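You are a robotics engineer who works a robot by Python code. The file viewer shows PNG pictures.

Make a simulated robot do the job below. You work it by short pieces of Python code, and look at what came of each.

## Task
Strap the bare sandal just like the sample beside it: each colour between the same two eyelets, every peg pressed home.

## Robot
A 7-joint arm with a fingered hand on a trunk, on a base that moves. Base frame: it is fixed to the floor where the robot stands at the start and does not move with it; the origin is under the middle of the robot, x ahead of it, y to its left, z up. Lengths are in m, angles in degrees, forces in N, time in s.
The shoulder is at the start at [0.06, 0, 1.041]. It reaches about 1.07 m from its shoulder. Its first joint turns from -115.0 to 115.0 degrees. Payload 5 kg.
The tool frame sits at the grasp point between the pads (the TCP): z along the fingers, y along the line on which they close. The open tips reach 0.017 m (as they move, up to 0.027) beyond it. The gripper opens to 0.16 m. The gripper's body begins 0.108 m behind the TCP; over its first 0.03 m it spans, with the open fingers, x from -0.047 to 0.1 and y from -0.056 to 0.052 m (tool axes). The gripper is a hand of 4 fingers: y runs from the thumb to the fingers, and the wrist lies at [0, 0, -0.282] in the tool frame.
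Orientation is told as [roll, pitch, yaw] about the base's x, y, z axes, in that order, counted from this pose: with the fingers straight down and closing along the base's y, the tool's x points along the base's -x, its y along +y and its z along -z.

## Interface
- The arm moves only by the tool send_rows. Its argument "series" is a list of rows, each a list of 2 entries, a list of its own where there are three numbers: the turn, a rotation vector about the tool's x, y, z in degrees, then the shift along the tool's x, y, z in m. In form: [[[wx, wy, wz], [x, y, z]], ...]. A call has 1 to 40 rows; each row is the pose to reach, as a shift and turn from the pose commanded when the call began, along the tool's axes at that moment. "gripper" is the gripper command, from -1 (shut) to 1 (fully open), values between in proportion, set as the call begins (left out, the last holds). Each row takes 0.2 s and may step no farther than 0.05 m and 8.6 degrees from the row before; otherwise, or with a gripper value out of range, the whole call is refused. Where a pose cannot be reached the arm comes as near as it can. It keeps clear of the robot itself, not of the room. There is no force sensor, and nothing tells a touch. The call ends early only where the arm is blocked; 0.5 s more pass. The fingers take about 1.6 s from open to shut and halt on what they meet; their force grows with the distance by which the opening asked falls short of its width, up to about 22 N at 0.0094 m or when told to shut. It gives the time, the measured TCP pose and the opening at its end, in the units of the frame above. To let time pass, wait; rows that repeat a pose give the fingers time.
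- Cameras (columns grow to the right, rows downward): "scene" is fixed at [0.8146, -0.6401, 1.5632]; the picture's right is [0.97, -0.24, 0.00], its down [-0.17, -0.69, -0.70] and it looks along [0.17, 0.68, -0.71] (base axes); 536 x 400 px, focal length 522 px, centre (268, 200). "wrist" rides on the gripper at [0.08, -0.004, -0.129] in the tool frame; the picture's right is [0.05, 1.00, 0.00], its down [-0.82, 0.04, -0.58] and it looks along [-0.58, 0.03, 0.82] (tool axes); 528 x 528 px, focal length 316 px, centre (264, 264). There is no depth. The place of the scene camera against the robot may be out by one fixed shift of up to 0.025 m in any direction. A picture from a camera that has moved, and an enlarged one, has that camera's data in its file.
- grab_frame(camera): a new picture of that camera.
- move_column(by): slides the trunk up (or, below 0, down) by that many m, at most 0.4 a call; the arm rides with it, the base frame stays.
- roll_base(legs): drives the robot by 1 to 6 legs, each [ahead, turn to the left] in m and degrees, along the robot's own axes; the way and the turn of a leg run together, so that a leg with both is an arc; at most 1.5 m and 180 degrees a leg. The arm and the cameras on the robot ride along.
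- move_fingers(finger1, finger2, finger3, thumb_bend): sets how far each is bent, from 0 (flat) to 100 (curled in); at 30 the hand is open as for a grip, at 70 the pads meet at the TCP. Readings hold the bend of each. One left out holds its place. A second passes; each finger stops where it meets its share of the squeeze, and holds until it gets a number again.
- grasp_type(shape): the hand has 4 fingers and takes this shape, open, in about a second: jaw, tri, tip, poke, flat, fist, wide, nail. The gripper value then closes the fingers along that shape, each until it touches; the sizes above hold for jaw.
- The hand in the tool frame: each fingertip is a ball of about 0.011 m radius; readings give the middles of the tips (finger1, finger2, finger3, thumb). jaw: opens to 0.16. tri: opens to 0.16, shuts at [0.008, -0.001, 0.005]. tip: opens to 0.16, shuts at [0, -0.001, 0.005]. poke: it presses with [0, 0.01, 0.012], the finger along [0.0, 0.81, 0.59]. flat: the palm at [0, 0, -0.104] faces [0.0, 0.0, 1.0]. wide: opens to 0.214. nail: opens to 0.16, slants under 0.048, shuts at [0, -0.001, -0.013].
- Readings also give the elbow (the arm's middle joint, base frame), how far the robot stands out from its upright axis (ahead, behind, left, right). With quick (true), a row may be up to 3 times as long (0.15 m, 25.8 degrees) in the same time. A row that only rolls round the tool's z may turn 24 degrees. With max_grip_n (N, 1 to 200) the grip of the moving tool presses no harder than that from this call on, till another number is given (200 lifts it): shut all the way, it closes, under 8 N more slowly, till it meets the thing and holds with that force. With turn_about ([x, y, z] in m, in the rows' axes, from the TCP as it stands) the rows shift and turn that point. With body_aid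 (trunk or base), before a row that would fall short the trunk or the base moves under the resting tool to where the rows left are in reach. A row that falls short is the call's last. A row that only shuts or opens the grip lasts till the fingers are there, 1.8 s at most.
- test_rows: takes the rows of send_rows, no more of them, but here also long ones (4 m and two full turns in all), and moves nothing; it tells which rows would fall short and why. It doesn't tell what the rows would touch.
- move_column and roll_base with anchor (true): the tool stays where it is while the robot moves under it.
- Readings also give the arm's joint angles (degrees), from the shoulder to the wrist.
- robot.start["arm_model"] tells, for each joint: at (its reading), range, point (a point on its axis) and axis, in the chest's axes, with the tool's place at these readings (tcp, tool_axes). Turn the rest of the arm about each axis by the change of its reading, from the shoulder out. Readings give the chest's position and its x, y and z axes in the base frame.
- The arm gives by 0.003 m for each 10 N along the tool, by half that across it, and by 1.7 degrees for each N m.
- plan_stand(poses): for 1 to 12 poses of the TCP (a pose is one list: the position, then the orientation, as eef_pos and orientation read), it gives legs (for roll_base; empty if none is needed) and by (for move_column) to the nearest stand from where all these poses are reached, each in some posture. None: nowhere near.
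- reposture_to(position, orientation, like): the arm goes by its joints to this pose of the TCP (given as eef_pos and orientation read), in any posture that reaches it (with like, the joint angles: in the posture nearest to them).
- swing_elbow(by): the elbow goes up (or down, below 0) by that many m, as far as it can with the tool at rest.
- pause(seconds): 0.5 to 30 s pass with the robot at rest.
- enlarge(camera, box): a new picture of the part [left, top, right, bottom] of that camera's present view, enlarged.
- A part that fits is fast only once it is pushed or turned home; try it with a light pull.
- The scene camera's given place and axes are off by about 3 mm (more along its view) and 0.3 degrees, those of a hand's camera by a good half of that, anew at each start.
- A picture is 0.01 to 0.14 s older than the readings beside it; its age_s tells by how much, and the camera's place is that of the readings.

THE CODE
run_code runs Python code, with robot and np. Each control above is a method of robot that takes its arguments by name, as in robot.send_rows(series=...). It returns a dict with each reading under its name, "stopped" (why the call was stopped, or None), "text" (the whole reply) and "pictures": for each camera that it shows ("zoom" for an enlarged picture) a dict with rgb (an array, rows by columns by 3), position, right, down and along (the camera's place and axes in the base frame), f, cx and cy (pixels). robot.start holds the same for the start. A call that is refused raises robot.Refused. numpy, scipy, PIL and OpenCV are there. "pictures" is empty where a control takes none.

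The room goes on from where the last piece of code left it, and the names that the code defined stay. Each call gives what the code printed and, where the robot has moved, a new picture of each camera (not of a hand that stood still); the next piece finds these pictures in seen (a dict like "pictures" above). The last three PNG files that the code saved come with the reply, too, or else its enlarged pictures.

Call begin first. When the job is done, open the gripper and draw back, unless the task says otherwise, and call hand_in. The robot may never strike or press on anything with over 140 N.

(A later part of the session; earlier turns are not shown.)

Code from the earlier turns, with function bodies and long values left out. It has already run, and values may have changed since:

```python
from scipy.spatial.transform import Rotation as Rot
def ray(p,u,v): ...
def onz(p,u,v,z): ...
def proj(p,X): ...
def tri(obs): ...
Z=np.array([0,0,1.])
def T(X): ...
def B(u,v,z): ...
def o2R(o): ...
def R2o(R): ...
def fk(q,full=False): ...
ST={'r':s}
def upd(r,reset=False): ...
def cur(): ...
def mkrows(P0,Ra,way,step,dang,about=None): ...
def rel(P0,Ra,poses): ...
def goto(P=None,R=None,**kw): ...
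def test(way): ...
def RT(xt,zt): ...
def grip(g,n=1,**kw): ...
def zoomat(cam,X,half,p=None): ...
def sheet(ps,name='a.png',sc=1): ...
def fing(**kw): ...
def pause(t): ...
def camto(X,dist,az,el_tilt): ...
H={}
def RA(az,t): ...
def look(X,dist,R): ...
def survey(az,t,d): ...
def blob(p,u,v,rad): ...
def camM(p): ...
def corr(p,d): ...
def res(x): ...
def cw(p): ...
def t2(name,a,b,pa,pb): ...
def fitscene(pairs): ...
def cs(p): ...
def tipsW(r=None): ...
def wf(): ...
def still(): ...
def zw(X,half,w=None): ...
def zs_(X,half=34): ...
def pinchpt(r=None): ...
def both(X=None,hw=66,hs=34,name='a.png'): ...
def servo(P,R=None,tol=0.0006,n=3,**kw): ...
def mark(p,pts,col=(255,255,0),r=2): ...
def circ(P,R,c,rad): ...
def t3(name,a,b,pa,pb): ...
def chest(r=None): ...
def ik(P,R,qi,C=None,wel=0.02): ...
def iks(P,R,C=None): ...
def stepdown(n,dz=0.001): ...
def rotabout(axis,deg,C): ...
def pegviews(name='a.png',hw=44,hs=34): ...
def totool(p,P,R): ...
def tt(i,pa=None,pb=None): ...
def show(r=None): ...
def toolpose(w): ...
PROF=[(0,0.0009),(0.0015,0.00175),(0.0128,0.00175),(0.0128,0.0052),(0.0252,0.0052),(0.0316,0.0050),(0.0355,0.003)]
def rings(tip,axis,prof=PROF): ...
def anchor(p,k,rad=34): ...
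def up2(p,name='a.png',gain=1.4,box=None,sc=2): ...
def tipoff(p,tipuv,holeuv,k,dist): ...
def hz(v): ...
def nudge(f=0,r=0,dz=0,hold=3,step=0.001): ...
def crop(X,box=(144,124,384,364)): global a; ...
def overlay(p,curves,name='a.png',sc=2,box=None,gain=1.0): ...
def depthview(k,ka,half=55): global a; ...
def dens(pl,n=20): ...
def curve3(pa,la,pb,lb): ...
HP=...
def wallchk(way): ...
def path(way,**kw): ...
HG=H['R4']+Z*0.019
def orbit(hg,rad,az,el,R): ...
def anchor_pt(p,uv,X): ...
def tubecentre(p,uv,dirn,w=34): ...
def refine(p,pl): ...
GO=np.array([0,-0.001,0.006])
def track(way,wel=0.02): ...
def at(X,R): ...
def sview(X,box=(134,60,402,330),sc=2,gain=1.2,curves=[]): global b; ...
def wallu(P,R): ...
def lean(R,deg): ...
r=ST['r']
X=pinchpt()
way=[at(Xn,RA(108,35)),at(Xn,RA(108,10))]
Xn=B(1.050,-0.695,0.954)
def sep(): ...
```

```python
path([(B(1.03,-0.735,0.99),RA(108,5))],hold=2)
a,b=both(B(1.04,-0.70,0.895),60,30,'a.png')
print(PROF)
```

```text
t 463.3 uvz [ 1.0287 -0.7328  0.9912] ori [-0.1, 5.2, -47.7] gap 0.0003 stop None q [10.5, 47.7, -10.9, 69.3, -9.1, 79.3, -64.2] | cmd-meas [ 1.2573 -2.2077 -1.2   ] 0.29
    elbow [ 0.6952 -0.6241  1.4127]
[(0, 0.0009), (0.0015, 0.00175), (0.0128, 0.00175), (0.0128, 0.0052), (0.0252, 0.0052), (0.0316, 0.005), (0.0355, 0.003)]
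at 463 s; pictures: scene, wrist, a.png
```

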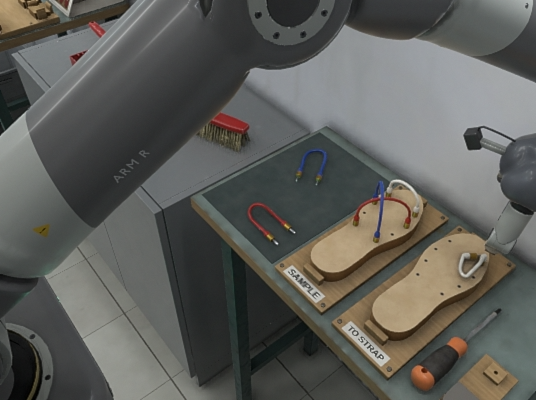

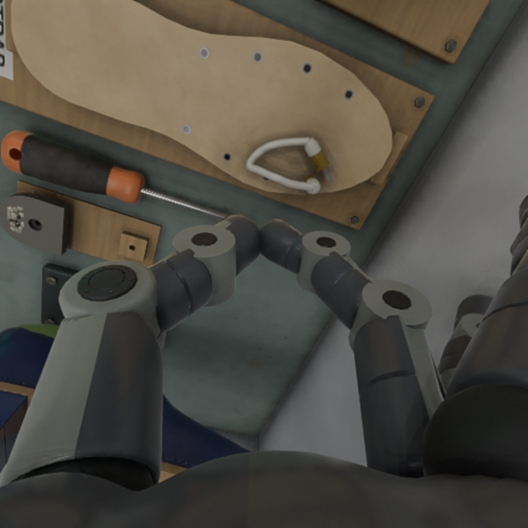

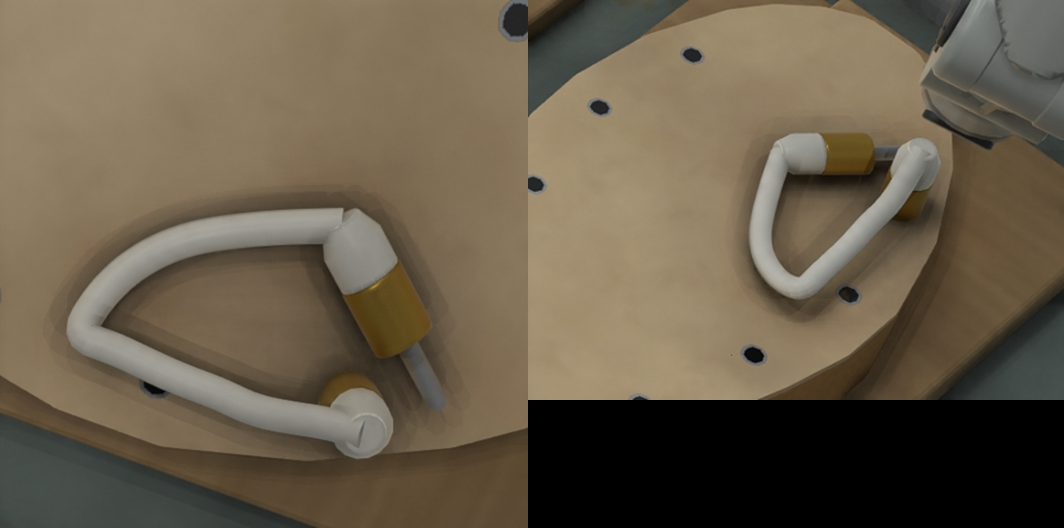

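```python
hB=t3('bootB',a,b,(346,222),(783,151))
cB=t3('collar top',a,b,(372,277),(825,153))
cB2=t3('collar bot',a,b,(404,341),(872,154))
ap=t3('apex',a,b,(86,330),(797,285))
hA=t3('bootA',a,b,(371,432),(920,150))
print(T(onz(a,438,406,0.892)))
for p in [(320,226),(280,226),(240,228),(200,236),(150,257),(110,290)]:
    print(p,T(onz(a,*p,0.8917)),T(onz(a,*p,0.897)))
for p in [(774,170),(768,195),(763,225),(765,250),(780,275)]:
    print(p,T(onz(b,p[0]-528,p[1],0.8917)),T(onz(b,p[0]-528,p[1],0.897)))
```

```text
bootB [ 1.0495 -0.6892  0.8955] [0.0881 0.0881]
collar top [ 1.0572 -0.6956  0.895 ] [0.2445 0.2445]
collar bot [ 1.0666 -0.7029  0.8944] [0.1345 0.1345]
apex [ 1.0162 -0.7179  0.8991] [0.858 0.858]
bootA [ 1.0634 -0.7146  0.91  ] [0.6287 0.6287]
[ 1.0774 -0.7109  0.892 ]
(320, 226) [ 1.0466 -0.6917  0.8917] [ 1.0457 -0.6911  0.897 ]
(280, 226) [ 1.0406 -0.694   0.8917] [ 1.0398 -0.6934  0.897 ]
(240, 228) [ 1.0347 -0.6965  0.8917] [ 1.0341 -0.6959  0.897 ]
(200, 236) [ 1.0292 -0.6999  0.8917] [ 1.0287 -0.6992  0.897 ]
(150, 257) [ 1.0228 -0.7058  0.8917] [ 1.0225 -0.7049  0.897 ]
(110, 290) [ 1.0186 -0.7129  0.8917] [ 1.0183 -0.7119  0.897 ]
(774, 170) [ 1.0461 -0.6902  0.8917] [ 1.0415 -0.6919  0.897 ]
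(768, 195) [ 1.0385 -0.6941  0.8917] [ 1.0341 -0.6958  0.897 ]
(763, 225) [ 1.0301 -0.699   0.8917] [ 1.0256 -0.7007  0.897 ]
(765, 250) [ 1.0242 -0.704   0.8917] [ 1.0199 -0.7056  0.897 ]
(780, 275) [ 1.0209 -0.7108  0.8917] [ 1.0166 -0.7124  0.897 ]
at 463 s; pictures: none, as the robot has not moved
```

```python
way=[(B(0.99,-0.715,1.03),RA(108,3)),(B(0.99,-0.71,1.03),RA(55,0)),(B(1.0,-0.70,1.03),RA(5,0))]
track(way)
path(way,dang=8)
ST['r']=robot.grasp_type(shape='nail');grip(-0.82,2,max_grip_n=5)
print(np.array(HP))
path([(B(1.03,-0.698,0.94),RA(5,0))],hold=2)
print(T(tipsW()[0]),T(tipsW()[1]),T(tipsW()[2]),T(tipsW()[3]))
a,b=both(B(1.035,-0.70,0.915),90,50,'a.png')
```

```text
4.0 108.0 [ 16.2  42.4   0.   75.3 -17.7  76.1 -57.3] 0.0
3.0 108.0 [ 15.5  37.5   0.   80.8 -18.1  74.7 -55.7] 0.0
3.0 99.0 [ 15.3  37.2   0.   81.4 -18.1  73.8 -46.3] 0.0
2.0 90.0 [ 15.1  36.9   0.   81.9 -18.2  73.1 -36.8] 0.0
2.0 81.0 [ 14.8  36.6   0.   82.3 -18.5  72.5 -27.3] 0.0
1.0 73.0 [ 14.5  36.4   0.   82.7 -18.8  72.  -17.8] 0.0
1.0 64.0 [ 14.2  36.2   0.   82.9 -19.3  71.7  -8.2] 0.0
0.0 55.0 [ 13.9  36.1   0.   83.1 -19.8  71.5   1.2] 0.0
0.0 45.0 [ 13.7  36.4   0.   82.7 -19.9  71.6  11.4] 0.0
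0.0 35.0 [ 13.5  36.6   0.   82.4 -19.9  71.8  21.6] 0.0
0.0 25.0 [ 13.3  36.8   0.   82.  -20.   72.   31.7] 0.0
0.0 15.0 [ 13.   37.    0.   81.7 -20.   72.2  41.9] 0.0
0.0 5.0 [ 12.8  37.2   0.   81.3 -20.1  72.4  52. ] 0.0
t 466.9 uvz [ 0.9983 -0.6993  1.0306] ori [-0.2, 0.0, -151.0] gap 0.0003 stop None q [-11.7, 42.3, -38.1, 81.4, 5.6, 77.6, 32.9] | cmd-meas [ 1.7302 -0.6562 -0.6   ] 0.54
    elbow [ 0.6667 -0.5257  1.4431]
grip -0.82 gap 0.0141 bend [1.0, 72.0, 4.0, 57.0] tips [[0.0299, 0.1252, -0.0148], [0.0005, 0.0173, -0.012], [-0.0299, 0.1201, -0.011], [-0.0002, -0.0199, -0.0139]] None
[[ 0.1    0.02  -0.108]
 [ 0.1   -0.02  -0.108]
 [ 0.1    0.02  -0.15 ]
 [ 0.1   -0.02  -0.15 ]
 [-0.065  0.    -0.128]
 [-0.065  0.    -0.16 ]
 [ 0.041  0.13  -0.015]
 [-0.041  0.13  -0.015]
 [ 0.03   0.137 -0.015]
 [-0.03   0.137 -0.015]
 [ 0.03   0.125 -0.002]
 [-0.03   0.125 -0.002]
 [ 0.041  0.095  0.004]
 [-0.041  0.095  0.004]
 [ 0.016 -0.088 -0.045]
 [-0.016 -0.088 -0.045]
 [ 0.047  0.05  -0.108]
 [-0.047  0.05  -0.108]
 [ 0.047 -0.056 -0.12 ]
 [-0.047 -0.056 -0.12 ]
 [ 0.05   0.    -0.282]
 [-0.05   0.    -0.282]
 [ 0.     0.05  -0.282]
 [ 0.    -0.05  -0.282]]
t 472.8 uvz [ 1.0325 -0.7005  0.9414] ori [-0.4, 0.0, -150.7] gap 0.0141 stop None q [-8.2, 52.9, -34.3, 76.0, 11.7, 71.4, 34.4] | cmd-meas [-2.4571  2.5276 -1.4   ] 0.45
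    elbow [ 0.7132 -0.5317  1.3813]
[ 1.0727 -0.8229  0.9553] [ 1.0334 -0.7188  0.9532] [ 1.0134 -0.8277  0.9553] [ 1.0306 -0.6808  0.9554]
at 473 s; pictures: scene, wrist, a.png
```

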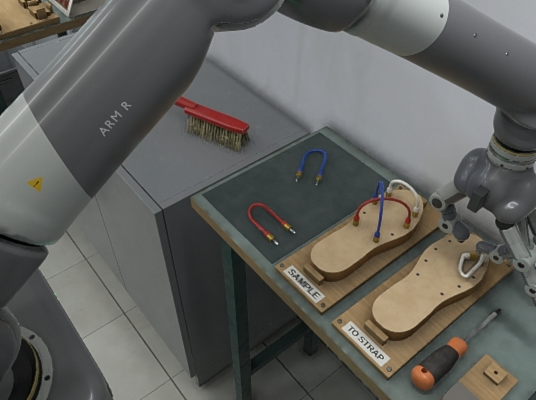

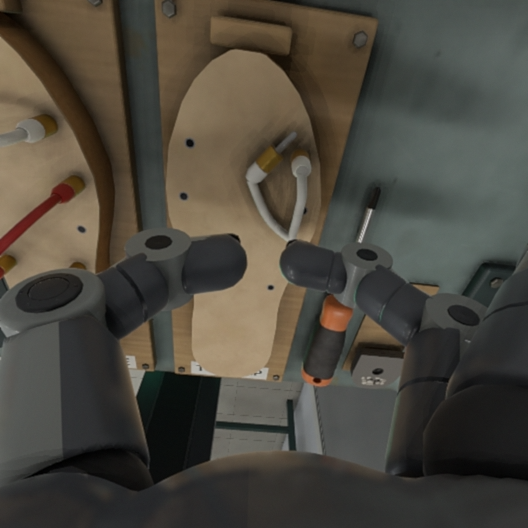

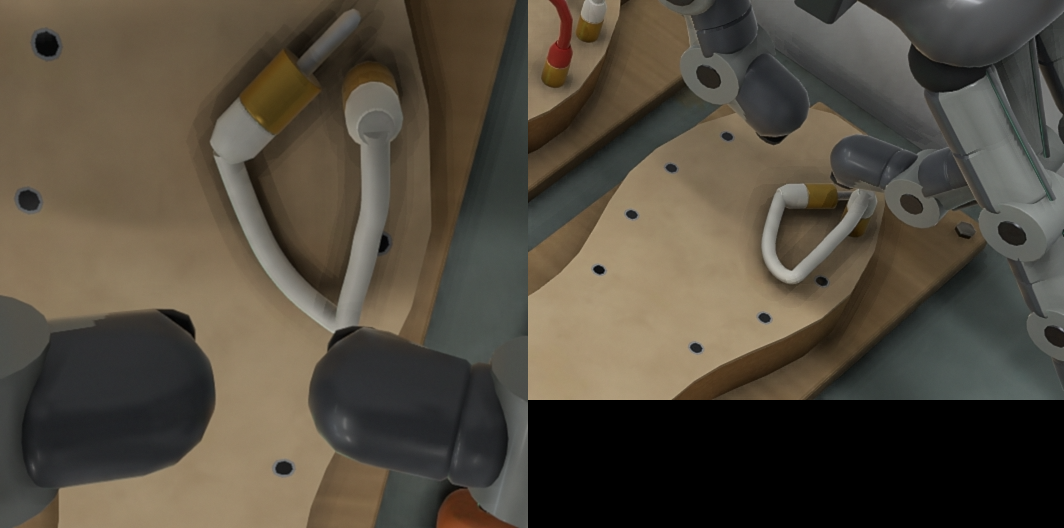

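```python
goto(B(1.03,-0.70,1.02),RA(5,0),quiet=True)
ST['r']=robot.grasp_type(shape='tip');grip(-1,2,max_grip_n=8)
t=np.array(ST['r']['fingertips']);GO=(t[1]+t[3])/2;print(GO)
pegdir=cB2-hB;phi=np.degrees(np.arctan2(T(pegdir)[1],T(pegdir)[0]));print(phi)
PP=B(1.0575,-0.6957,0.8942)
path([at(PP+Z*0.08,RA(phi,0)),at(PP+Z*0.032,RA(phi,0))],hold=2)
servo(*at(PP+Z*0.032,RA(phi,0)));print(T(pinchpt()))
a,b=both(PP+Z*0.01,70,36,'a.png')
```

```text
grip -1 gap 0.0036 bend [1.0, 71.0, 2.0, 66.0] tips [[0.0299, 0.1252, -0.0148], [0.0004, 0.0065, 0.0069], [-0.0296, 0.125, -0.0148], [0.0001, -0.0209, 0.0041]] None
[ 0.0003 -0.0072  0.0055]
-38.67249119001382
t 483.1 uvz [ 1.0514 -0.7008  0.9327] ori [0.0, -0.2, 165.6] gap 0.0001 stop None q [-12.2, 59.9, -44.6, 70.7, 20.0, 77.6, 72.3] | cmd-meas [ 1.3637 -0.3375 -1.    ] 0.3
    elbow [ 0.7296 -0.511   1.3531]
t 485.1 uvz [ 1.0545 -0.7008  0.9343] ori [0.0, -0.3, 165.7] gap 0.0001 stop None q [-12.1, 60.1, -44.6, 70.1, 19.8, 78.0, 72.5] | cmd-meas [-0.1812 -1.419  -1.5   ] 0.46
    elbow [ 0.7304 -0.5159  1.3489]
[ 1.056  -0.6982  0.9295]
at 485 s; pictures: scene, wrist, a.png
```

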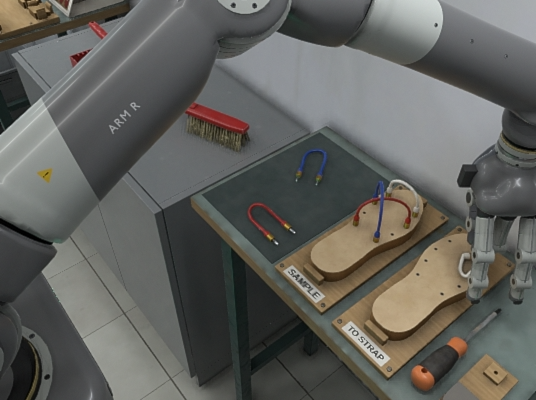

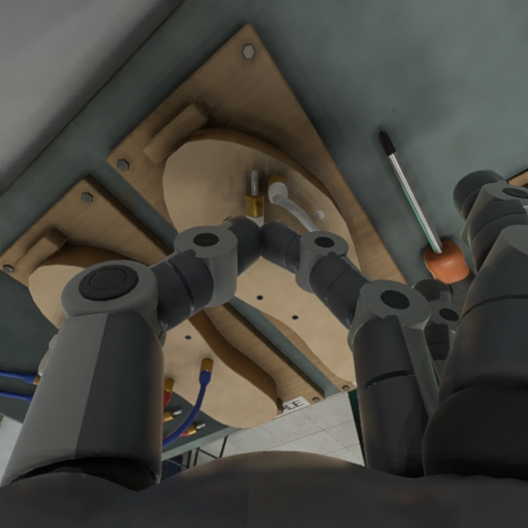

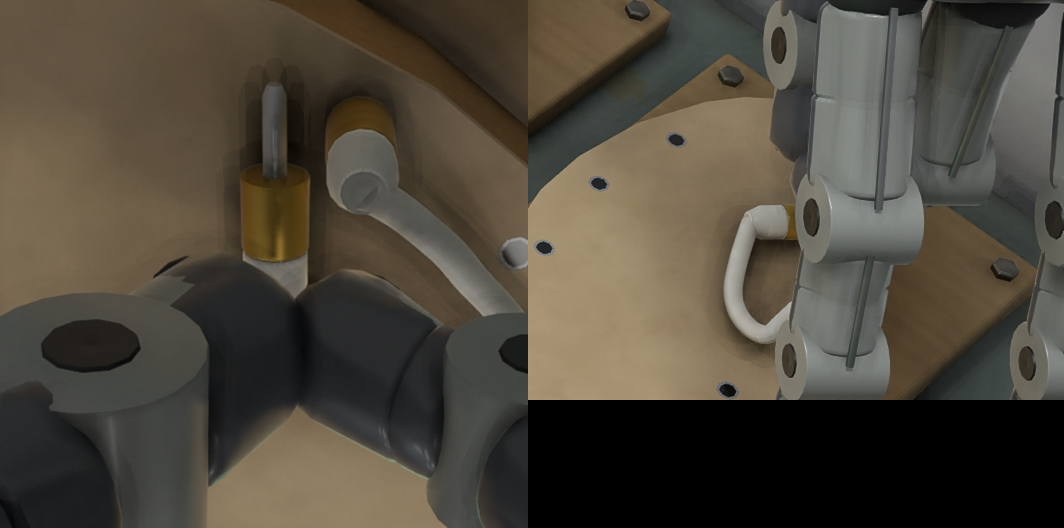

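```python
t=np.array(ST['r']['fingertips']);GO=(t[1]+t[3])/2;print(t,GO)
P,R=cur()
Xc=onz(a,275,250,0.8985);print('collar top',T(Xc),R.T@(Xc-P))
Xc2=onz(a,275,178,0.8965);print(T(Xc2),R.T@(Xc2-P))
print('groove px',proj(a,P+R@GO))
PP=B(1.0570,-0.6953,0.8942)
servo(*at(PP+Z*0.018,RA(phi,0)),step=0.004);print(T(pinchpt()))
a=zw(PP+Z*0.01,60);P,R=cur();print('groove px',proj(a,P+R@GO),proj(a,P+R@GO-Z*0.018));sheet([a])
```

```text
[[ 0.0301  0.0953  0.0037]
 [-0.0002  0.0057  0.006 ]
 [-0.0298  0.0948  0.0041]
 [-0.0007 -0.0115  0.0036]] [-0.0004 -0.0029  0.0048]
collar top [ 1.0563 -0.6966  0.8985] [-0.0011 -0.0044  0.0358]
[ 1.0649 -0.703   0.8965] [ 0.0097 -0.0048  0.0377]
groove px [280.8942 352.6703]
t 488.0 uvz [ 1.0548 -0.6964  0.9165] ori [0.1, -0.2, 165.7] gap 0.0001 stop None q [-12.0, 61.4, -44.0, 69.9, 20.9, 76.6, 73.0] | cmd-meas [ 2.8801 -3.3215  0.7   ] 0.22
    elbow [ 0.737  -0.5153  1.3385]
[ 1.0562 -0.6939  0.9117]
groove px [255.1375 306.6865] [257.0362 229.1019]
at 488 s; pictures: scene, wrist, a.png
```

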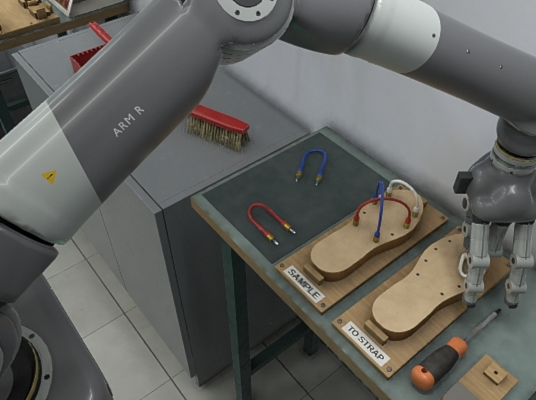

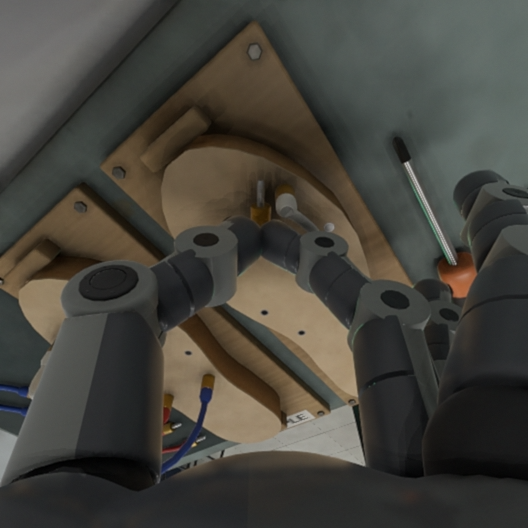

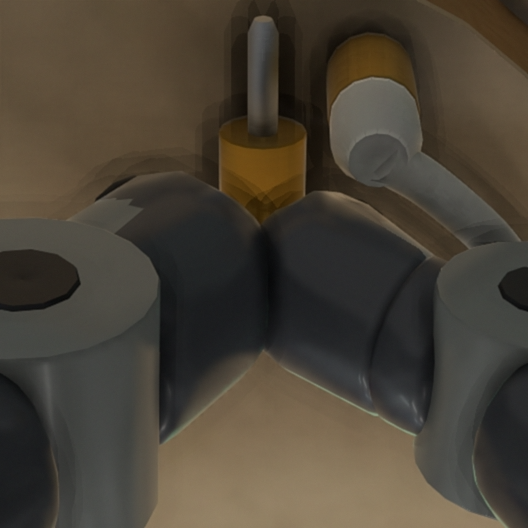

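```python
grip(-0.95,8);t=np.array(ST['r']['fingertips']);GO=(t[1]+t[3])/2;print(GO,sep(),T(pinchpt()))
stepdown(8);print(T(pinchpt()))
a=zw(PP+Z*0.01,60);sheet([a])
```

```text
grip -0.95 gap 0.0045 bend [2.0, 69.0, 1.0, 69.0] tips [[0.0303, 0.1229, -0.0132], [-0.0003, 0.012, 0.0058], [-0.0299, 0.1246, -0.0145], [-0.0001, -0.014, 0.0034]] None
[-0.0002 -0.001   0.0046] 26.1 [ 1.0554 -0.6956  0.912 ]
[ 1.0577 -0.6997  0.9162] [ 1.055  -0.6965  0.9166] 0.4 [0.1, -0.1, 165.7] [[-0.3, 12.0, 5.8], [-0.1, -14.0, 3.4]]
[ 1.0577 -0.6997  0.9152] [ 1.0547 -0.6982  0.9156] 0.4 [0.1, -0.1, 165.7] [[-0.3, 12.0, 5.8], [-0.1, -14.0, 3.4]]
[ 1.0577 -0.6997  0.9142] [ 1.0564 -0.698   0.9146] 0.4 [0.1, -0.2, 165.7] [[-0.3, 12.0, 5.8], [-0.1, -14.0, 3.4]]
[ 1.0577 -0.6997  0.9132] [ 1.0575 -0.6976  0.9138] 0.6 [0.1, -0.1, 165.7] [[-0.3, 12.0, 5.8], [-0.1, -14.0, 3.4]]
[ 1.0577 -0.6997  0.9122] [ 1.0553 -0.6986  0.9125] 0.3 [0.1, -0.1, 165.7] [[-0.3, 12.0, 5.8], [-0.1, -14.0, 3.4]]
[ 1.0577 -0.6997  0.9112] [ 1.0561 -0.7     0.9117] 0.5 [0.1, -0.1, 165.7] [[0.1, 13.1, 5.8], [-0.1, -14.0, 3.4]]
[ 1.0577 -0.6997  0.9102] [ 1.0562 -0.6979  0.9103] 0.1 [0.2, -0.1, 165.7] [[0.1, 13.1, 5.8], [-0.1, -14.0, 3.4]]
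[ 1.0577 -0.6997  0.9092] [ 1.0561 -0.698   0.9104] 1.2 [0.2, -0.1, 165.7] [[0.5, 13.0, 7.2], [-0.1, -14.0, 3.4]]
[ 1.0566 -0.6978  0.9051]
at 496 s; pictures: scene, wrist, a.png
```

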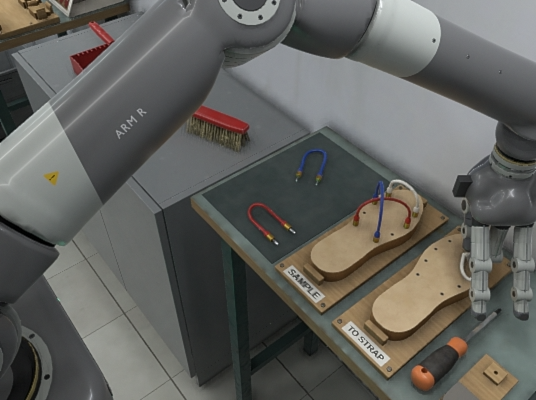

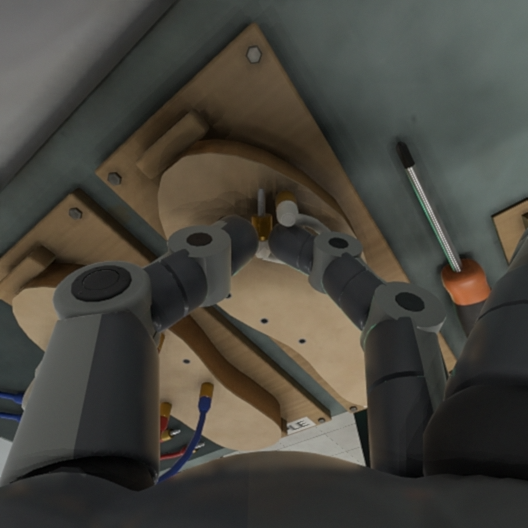

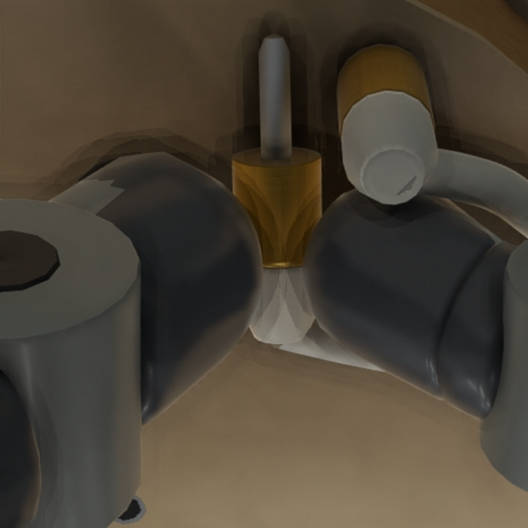

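```python
stepdown(3);print(T(pinchpt()))
a=zw(pinchpt(),60)
d=B(np.cos(np.radians(phi+180)),np.sin(np.radians(phi+180)),0)
goto(ST['P']+d*0.008,step=0.002,hold=2)
a2=zw(pinchpt(),60);sheet([a,a2]);print(ST['r']['fingertips'])
```

```text
[ 1.0577 -0.6997  0.9082] [ 1.055  -0.6986  0.9087] 0.5 [0.1, -0.1, 165.7] [[-0.9, 13.5, 6.1], [-0.1, -14.0, 3.4]]
[ 1.0577 -0.6997  0.9072] [ 1.0555 -0.6984  0.9081] 0.9 [0.2, -0.1, 165.7] [[-0.9, 13.5, 6.1], [-0.1, -14.0, 3.4]]
[ 1.0577 -0.6997  0.9062] [ 1.0557 -0.6987  0.9069] 0.7 [0.1, -0.1, 165.7] [[-0.9, 13.5, 6.1], [-0.1, -14.0, 3.4]]
[ 1.0555 -0.6982  0.9022]
t 500.2 uvz [ 1.0487 -0.6926  0.9057] ori [-0.1, -0.2, 165.5] gap 0.0052 stop None q [-12.8, 61.3, -43.7, 72.1, 22.2, 74.3, 73.3] | cmd-meas [ 2.7217 -2.0858  0.5   ] 0.29
    elbow [ 0.7393 -0.5082  1.3399]
[[0.0303, 0.1229, -0.0132], [-0.0009, 0.0135, 0.0061], [-0.0299, 0.1246, -0.0145], [0.0008, -0.015, 0.0041]]
at 500 s; pictures: scene, wrist, a.png
```

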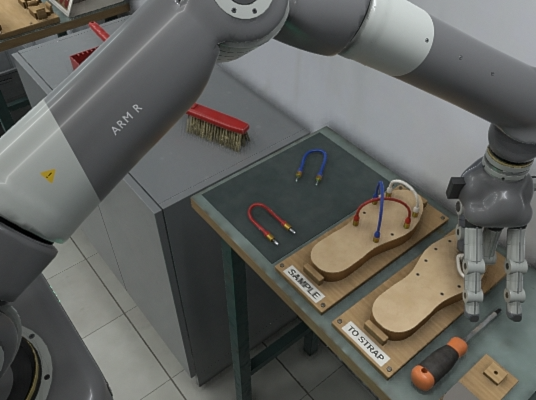

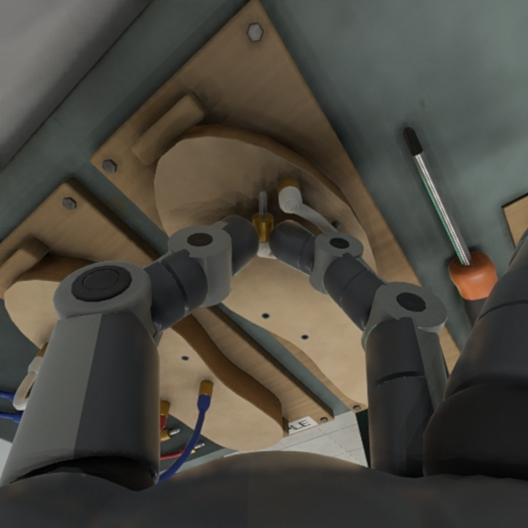

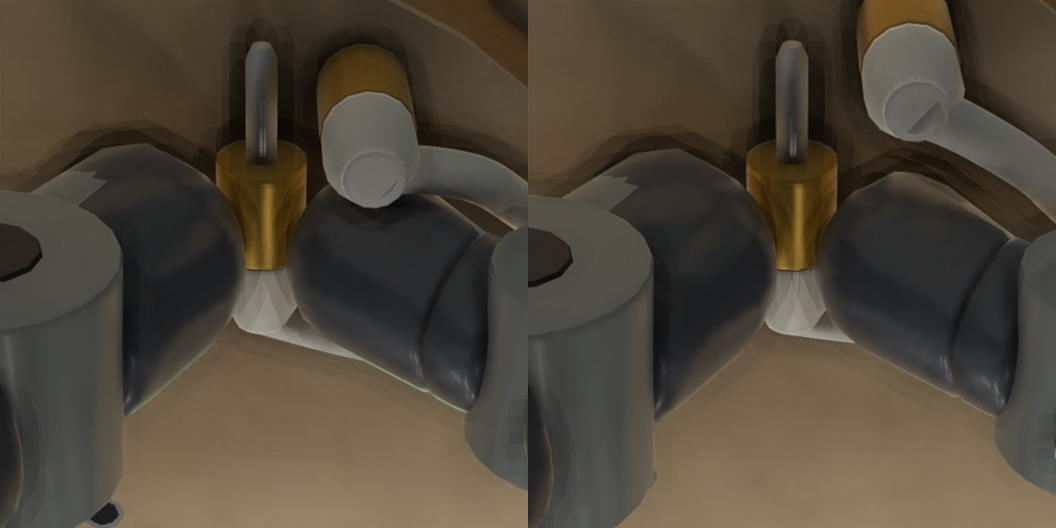

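```python
def rollx(R,deg): return R@Rot.from_rotvec([np.radians(deg),0,0]).as_matrix()
# check sign: which roll lifts the +y side
print(T(rollx(RA(0,0),5)@[0,0.1,0]))
zc=(ST['P']+ST['R']@GO)[2];off=(ST['P']+ST['R']@GO)-pinchpt();off[2]=0;print(zc,T(off))
def dr(hu,hv,ph,ro=0):
    X=B(hu+0.010*np.cos(np.radians(ph)),hv+0.010*np.sin(np.radians(ph)),zc)
    return at(X,rollx(RA(ph,0),ro))
print(T(ST['P']+ST['R']@GO),T(dr(1.045,-0.685,-39)[0]+dr(1.045,-0.685,-39)[1]@GO))
path([dr(1.030,-0.688,-30),dr(1.015,-0.694,0),dr(1.006,-0.696,25)],step=0.002,dang=2.5,hold=2)
a,b=both(pinchpt(),80,45);print(ST['r']['fingertips'])
```

```text
[ 0.     -0.0996 -0.0087]
0.9016024521476479 [ 0.0028 -0.0018  0.    ]
[ 1.0519 -0.6938  0.9016] [ 1.0528 -0.6913  0.9016]
t 506.5 uvz [ 1.0135 -0.6909  0.9074] ori [0.0, 0.0, -130.7] gap 0.0041 stop None q [-6.3, 51.5, -28.1, 81.8, 10.4, 62.7, 19.1] | cmd-meas [ 2.1278 -1.6785 -1.1975] 0.2
    elbow [ 0.7095 -0.5406  1.3959]
[[0.0303, 0.1229, -0.0132], [-0.0009, 0.0135, 0.0061], [-0.0299, 0.1246, -0.0145], [0.0008, -0.015, 0.0041]]
at 507 s; pictures: scene, wrist, a.png
```

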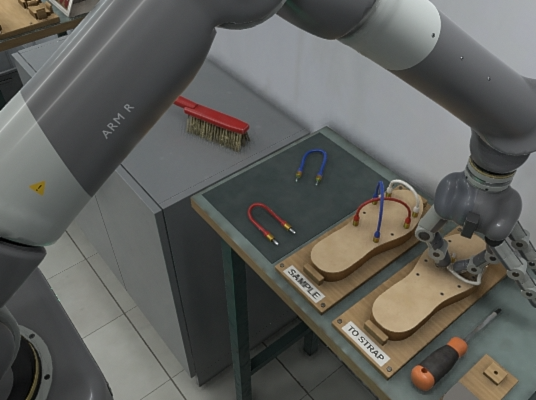

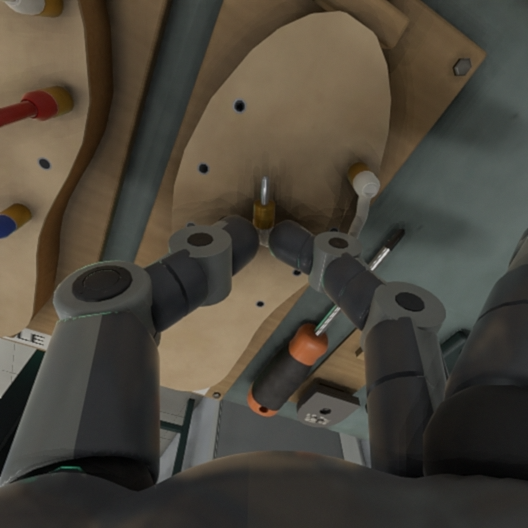

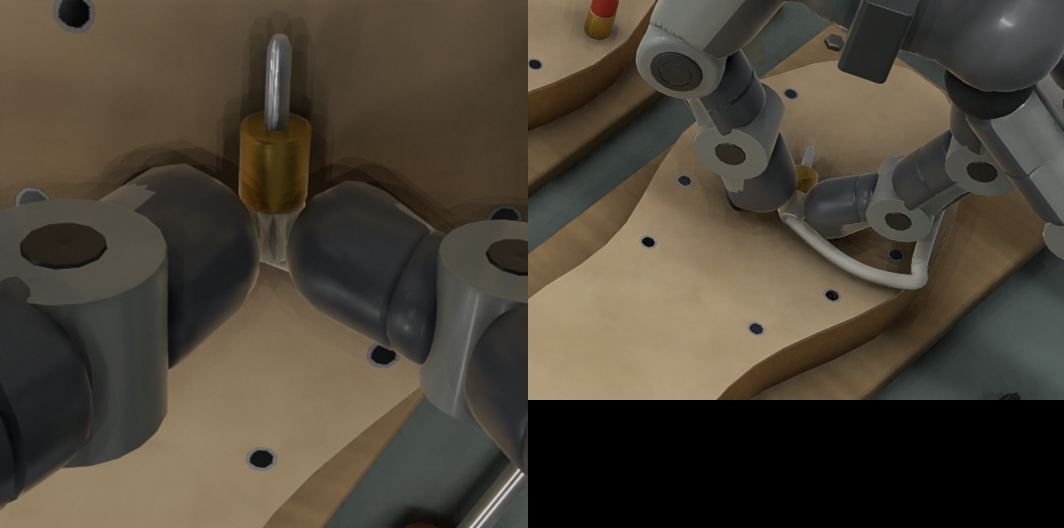

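```python
P0=ST['P'].copy();xh=hz(ST['R'][:,0])
path([(P0+Z*0.004,ST['R']),(P0+Z*0.004+xh*0.008,ST['R']),(P0-Z*0.0015+xh*0.008,ST['R'])],step=0.002,hold=3)
zc=(ST['P']+ST['R']@GO)[2];print(zc,T(pinchpt()),ST['r']['fingertips'])
a1=zw(pinchpt(),60)
path([dr(1.006,-0.694,50,-2),dr(0.998,-0.694,75,-4)],step=0.002,dang=2.5,hold=2)
a,b=both(pinchpt(),60,45);print(ST['r']['fingertips']);sheet([a1,a],'b.png')
```

```text
t 509.2 uvz [ 1.0231 -0.6881  0.9076] ori [0.0, 0.0, -130.8] gap 0.0046 stop None q [-6.4, 52.4, -28.1, 79.9, 10.0, 63.8, 19.7] | cmd-meas [-0.1419 -1.1021 -2.8975] 0.3
    elbow [ 0.7114 -0.5438  1.3903]
0.900102452147648 [ 1.0229 -0.6868  0.9028] [[0.0303, 0.1229, -0.0132], [-0.0001, 0.0125, 0.0055], [-0.0299, 0.1246, -0.0145], [0.0008, -0.015, 0.0041]]
t 514.1 uvz [ 1.0018 -0.6827  0.9092] ori [4.2, 0.2, -80.6] gap 0.0041 stop None q [0.1, 44.7, -15.8, 90.1, 3.0, 50.3, -20.7] | cmd-meas [-0.4933 -1.6186 -4.439 ] 0.3
    elbow [ 0.6888 -0.5716  1.4292]
[[0.0303, 0.1229, -0.0132], [-0.0001, 0.0125, 0.0055], [-0.0299, 0.1246, -0.0145], [0.0008, -0.015, 0.0041]]
at 514 s; pictures: scene, wrist, a.png, b.png
```

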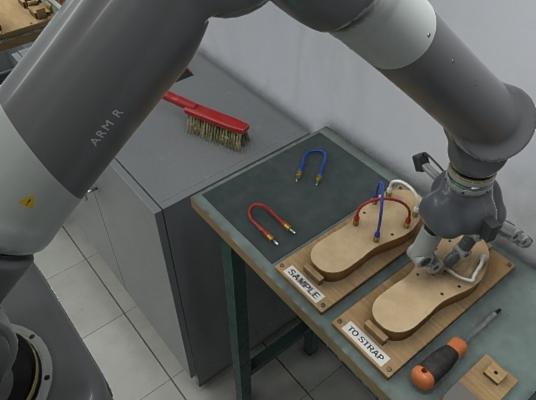

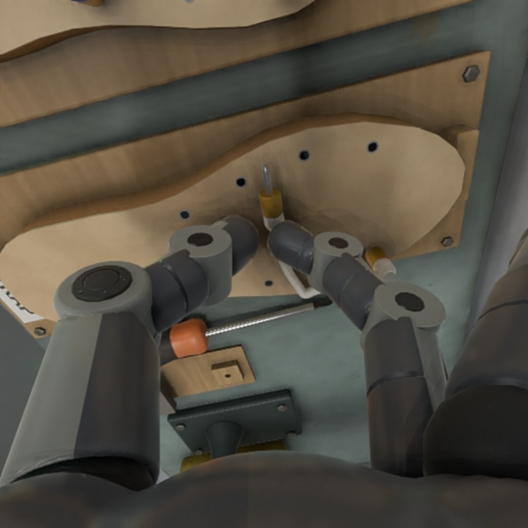

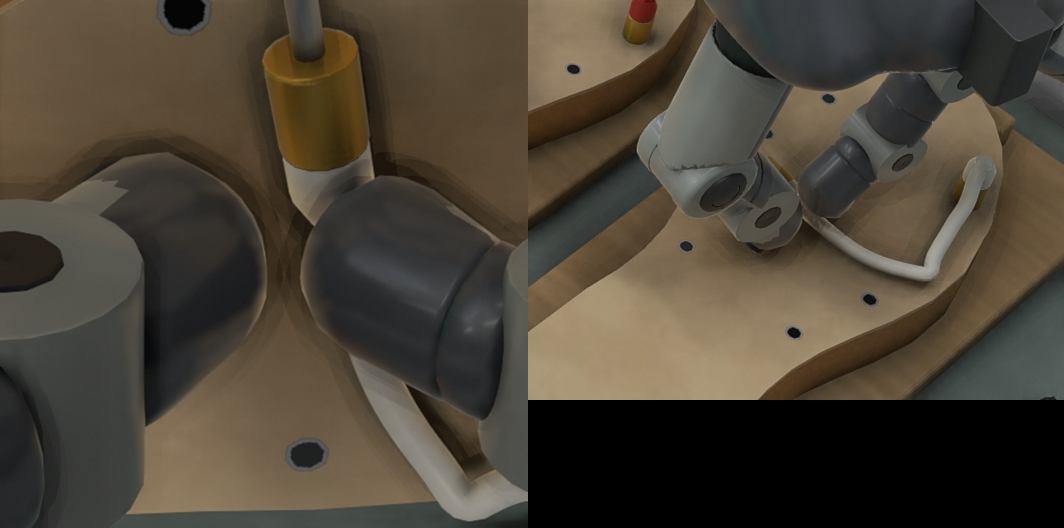

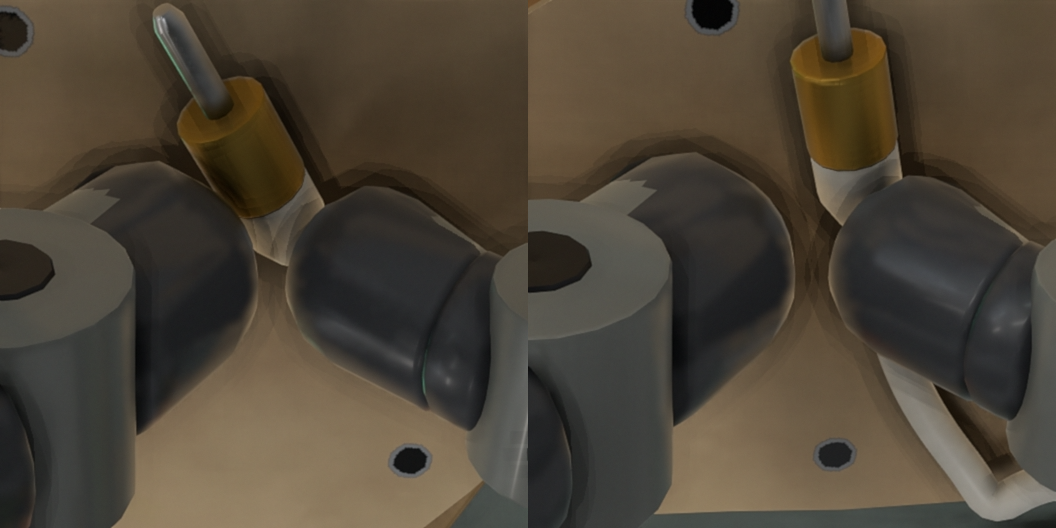

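```python
goto(ST['P']+Z*0.012,step=0.003,quiet=True)
path([(B(1.0,-0.70,0.97),RA(60,0)),(B(1.0,-0.73,0.985),RA(60,0))],hold=2)
a,b=both(B(1.025,-0.695,0.895),70,32,'a.png')
```

```text
t 517.1 uvz [ 0.9998 -0.7287  0.9868] ori [-0.1, 0.0, -95.5] gap 0.004 stop None q [1.4, 42.7, -21.3, 81.5, -2.4, 69.4, -15.5] | cmd-meas [ 0.1782 -1.2664 -1.8   ] 0.1
    elbow [ 0.6752 -0.5823  1.4346]
at 517 s; pictures: scene, wrist, a.png
```

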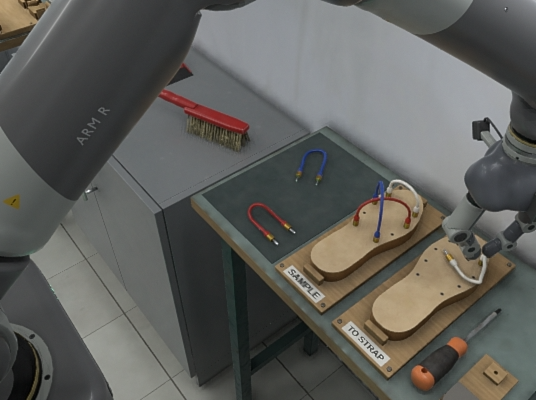

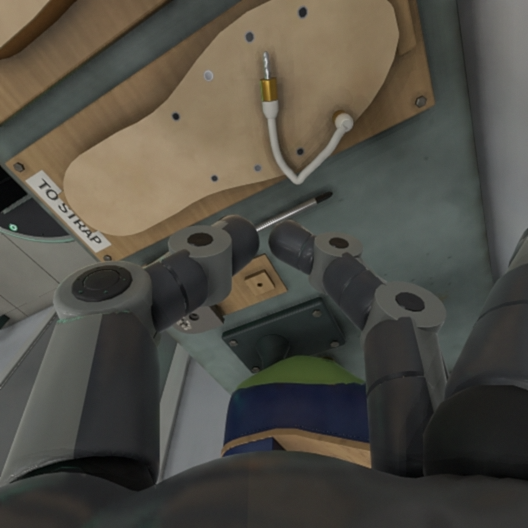

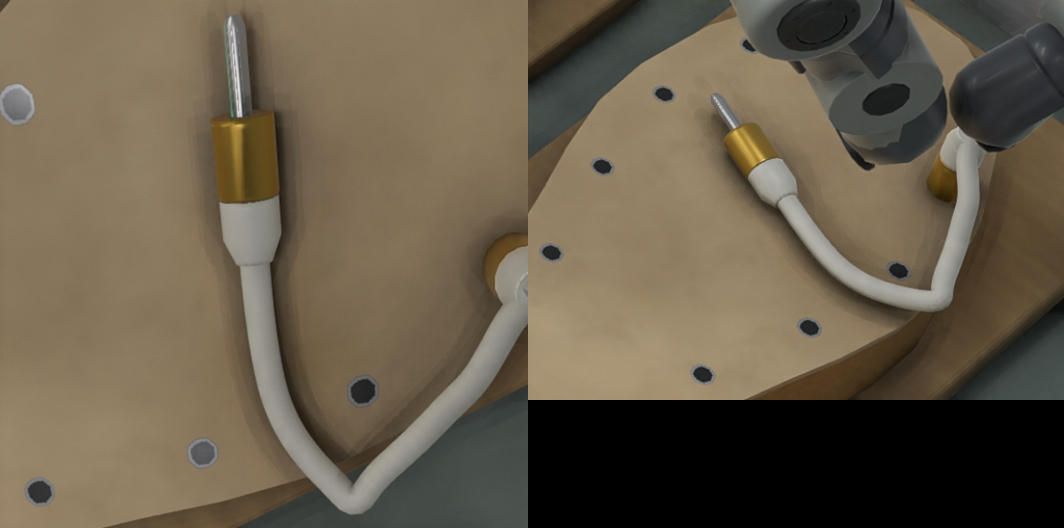

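```python
tipB=t3('tip',a,b,(234,17),(714,96))
bB=t3('boot end',a,b,(255,258),(785,196))
apx=t3('apex',a,b,(354,500),(940,298))
cv=curve3(a,[(257,290),(260,330),(266,370),(278,410),(298,445)],b,[(787-528,200),(805-528,230),(825-528,257),(850-528,279),(885-528,294),(915-528,299)])
for k,pa in (('L2',(17,103)),('R3',(363,390)),('R2',(203,452))): print(k,T(onz(a,*pa,0.889)),T(H[k]))
print(np.degrees(np.arctan2(*T(tipB-bB)[1::-1])))
```

```text
tip [ 1.0363 -0.6609  0.8943] [0.483 0.483]
boot end [ 1.024  -0.6932  0.8943] [0.5179 0.5179]
apex [ 1.0228 -0.7384  0.9004] [0.0115 0.0115]
(257, 290) [ 1.0221 -0.6989  0.892 ] 0.04
(260, 330) [ 1.0196 -0.7051  0.892 ] 0.06
(266, 370) [ 1.0176 -0.7118  0.892 ] 0.07
(278, 410) [ 1.0165 -0.7192  0.8926] 0.05
(298, 445) [ 1.0172 -0.7261  0.8947] 0.05
L2 [ 0.9993 -0.6558  0.889 ] [ 0.9986 -0.6556  0.8891]
R3 [ 1.0319 -0.724   0.889 ] [ 1.0312 -0.7238  0.889 ]
R2 [ 0.9999 -0.7209  0.889 ] [ 0.9991 -0.7206  0.889 ]
69.198849872019
at 517 s; pictures: none, as the robot has not moved
```

```python
ST['r']=robot.grasp_type(shape='nail');grip(-0.82,8,max_grip_n=5)
t=np.array(ST['r']['fingertips']);print(t)
GO=np.array([0,(t[1][1]+t[3][1])/2,-0.0027])
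CP=B(1.0193,-0.7033,0.8917)
Rp=rollx(RA(98,0),-3)
path([at(CP+Z*0.07,Rp),at(CP+Z*0.026,Rp)],step=0.015,hold=2)
servo(*at(CP+Z*0.026,Rp))
a,b=both(CP+B(0.015,0,0.01),90,45,'a.png')
```

```text
grip -0.82 gap 0.0151 bend [2.0, 72.0, 0.0, 57.0] tips [[0.0303, 0.1229, -0.0132], [0.0007, 0.018, -0.0119], [-0.0299, 0.1246, -0.0145], [-0.0007, -0.0206, -0.014]] None
[[ 0.0303  0.1229 -0.0132]
 [ 0.0007  0.018  -0.0119]
 [-0.0299  0.1246 -0.0145]
 [-0.0007 -0.0206 -0.014 ]]
t 525.4 uvz [ 1.02   -0.7016  0.9144] ori [2.8, 0.1, -57.7] gap 0.0151 stop None q [6.5, 47.1, -9.8, 82.9, -4.0, 56.4, -43.2] | cmd-meas [ 0.7167 -1.5415  0.6717] 0.3
    elbow [ 0.6928 -0.6019  1.4156]
t 527.6 uvz [ 1.0203 -0.7031  0.9145] ori [2.6, 0.1, -57.8] gap 0.0151 stop None q [6.4, 47.3, -9.9, 82.4, -4.2, 56.9, -43.1] | cmd-meas [ 1.6965 -1.017   0.8869] 0.52
    elbow [ 0.6915 -0.6018  1.4137]
at 528 s; pictures: scene, wrist, a.png
```

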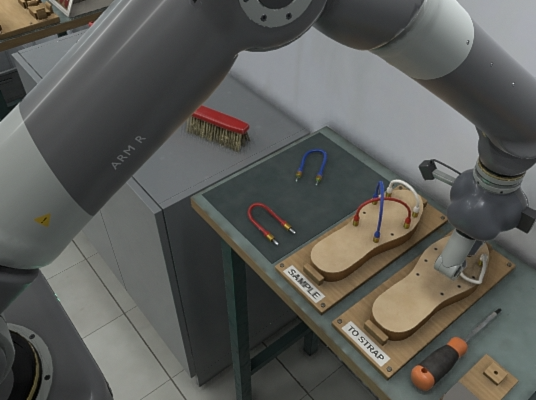

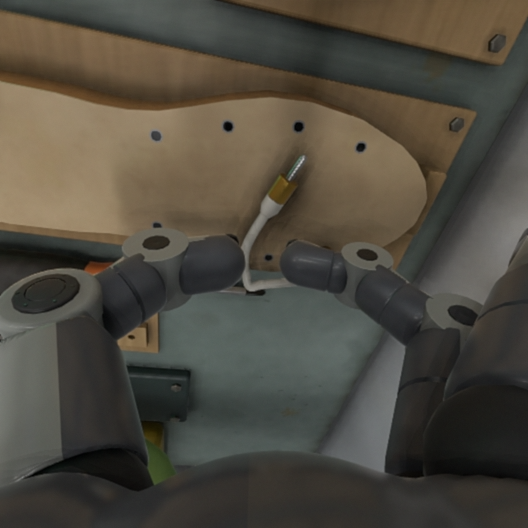

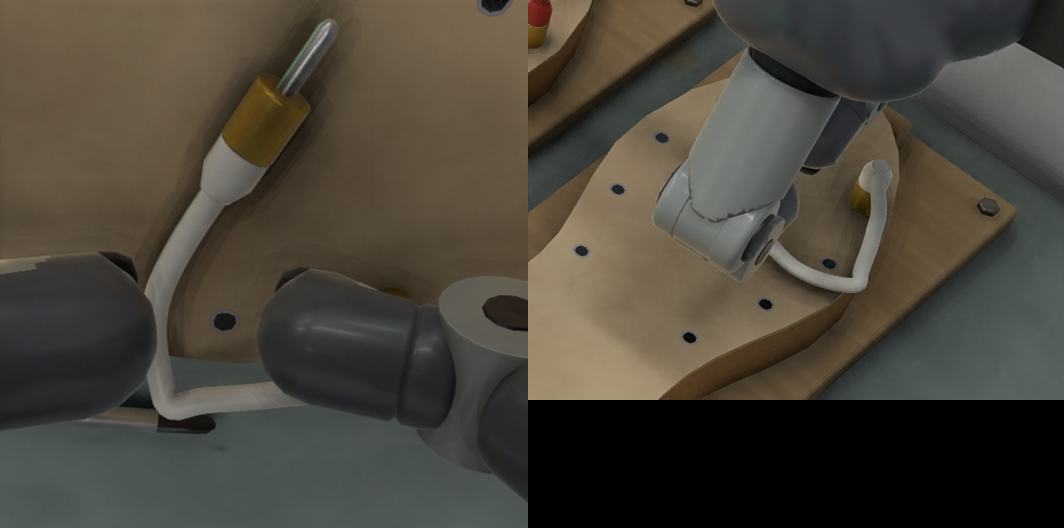

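```python
P,R=cur()
def tl(X):
    P,R=cur();d=X-P;xh=hz(R[:,0]);yh=np.cross(-Z,xh);return np.round(np.array([d@xh,d@yh,-d[2]])*1000,1)
for n,p,z in (('boot',(216,193),0.8943),('c1',(196,228),0.8925),('c2',(175,260),0.892),('c3',(160,295),0.892),('R3',(225,321),0.889)):
    print(n,tl(onz(a,*p,z)),T(onz(a,*p,z)))
print('R3',tl(H['R3']),'R4',tl(H['R4']))
# fingertip features
for n,p,zt in (('thumb nail',(120,255),-0.003),('thumb nail2',(138,268),-0.003),('f2 nail',(278,280),-0.002),('f2 nail2',(300,268),-0.002)):
    o,d=ray(a,*p);s=((zt-(R.T@(o-P))[2])/(R.T@d)[2]);print(n,(R.T@(o+s*d-P)*1000).round(1))
```

```text
boot [ 8.   4.7 20.2] [ 1.0239 -0.6946  0.8943]
c1 [-0.2  1.6 22. ] [ 1.0219 -0.7031  0.8925]
c2 [-7.4 -2.1 22.5] [ 1.0192 -0.7107  0.892 ]
c3 [-15.4  -4.8  22.5] [ 1.0176 -0.719   0.892 ]
R3 [-23.2   8.7  25.5] [ 1.032 -0.725  0.889]
R3 [-22.    8.   25.5] R4 [-17.9  40.8  25.5]
thumb nail [  7.8 -11.5  -3. ]
thumb nail2 [ 5.6 -8.7 -3. ]
f2 nail [ 4. 14. -2.]
f2 nail2 [ 6.4 17.4 -2. ]
at 528 s; pictures: none, as the robot has not moved
```

```python
Rp=rollx(RA(102,0),-3)
Pn=ST['P']+B(-0.0004,-0.0022,0)
goto(Pn,Rp,quiet=True)
goto(Pn-Z*0.017,step=0.003,hold=2)
print('R4',tl(H['R4']))
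stepdown(3,0.002)
a=zw(CP+B(0.015,0,0.005),90);sheet([a])
```

```text
t 529.9 uvz [ 1.0191 -0.7045  0.8987] ori [3.0, 0.4, -53.8] gap 0.0151 stop None q [7.1, 48.4, -9.6, 83.0, -2.5, 54.8, -47.8] | cmd-meas [ 2.4979 -1.7864 -0.3131] 0.5
    elbow [ 0.6982 -0.6067  1.4042]
R4 [-19.6  40.9   9.7]
[ 1.0216 -0.7063  0.8964] [ 1.0183 -0.7043  0.8972] 0.8 [3.0, 0.4, -53.8] [[0.7, 18.0, -11.9], [-0.5, -19.5, -13.6]]
[ 1.0216 -0.7063  0.8944] [ 1.0199 -0.7042  0.8946] 0.2 [3.0, 0.4, -53.8] [[0.7, 18.0, -11.9], [-0.5, -19.5, -13.6]]
[ 1.0216 -0.7063  0.8924] [ 1.0198 -0.7047  0.8942] 1.8 [3.0, 0.4, -53.8] [[0.7, 18.0, -11.9], [-0.5, -19.5, -13.6]]
at 532 s; pictures: scene, wrist, a.png
```

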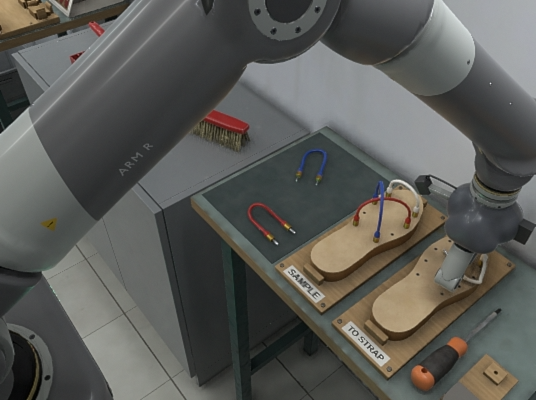

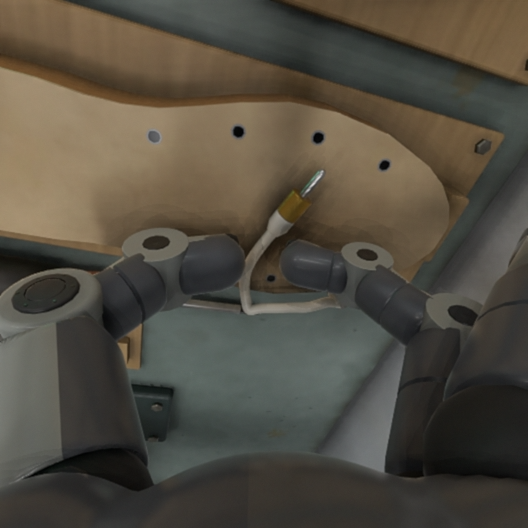

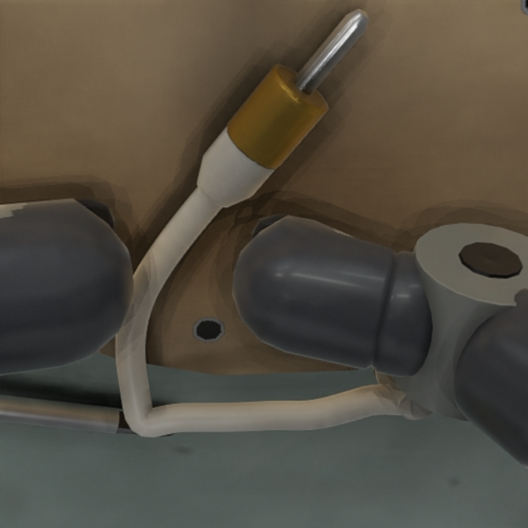

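```python
stepdown(4,0.001)
a,b=both(CP+B(0.015,0,0.005),70,34);print(ST['r']['fingertips'])
```

```text
[ 1.0216 -0.7063  0.8914] [ 1.0219 -0.7027  0.8935] 2.1 [3.0, 0.4, -53.8] [[0.7, 18.0, -11.9], [-0.5, -19.5, -13.6]]
[ 1.0216 -0.7063  0.8904] [ 1.0203 -0.7046  0.8912] 0.8 [3.0, 0.4, -53.8] [[0.7, 18.0, -11.9], [-0.5, -19.5, -13.6]]
[ 1.0216 -0.7063  0.8894] [ 1.02   -0.7046  0.8906] 1.2 [3.0, 0.4, -53.8] [[0.7, 18.0, -11.9], [-0.5, -19.5, -13.6]]
[ 1.0216 -0.7063  0.8884] [ 1.0212 -0.7049  0.8875] -0.9 [3.0, 0.4, -53.8] [[0.7, 18.0, -11.9], [-0.5, -19.5, -13.6]]
[[0.0303, 0.1229, -0.0132], [0.0007, 0.018, -0.0119], [-0.0299, 0.1246, -0.0145], [-0.0005, -0.0195, -0.0136]]
at 535 s; pictures: scene, wrist, a.png
```

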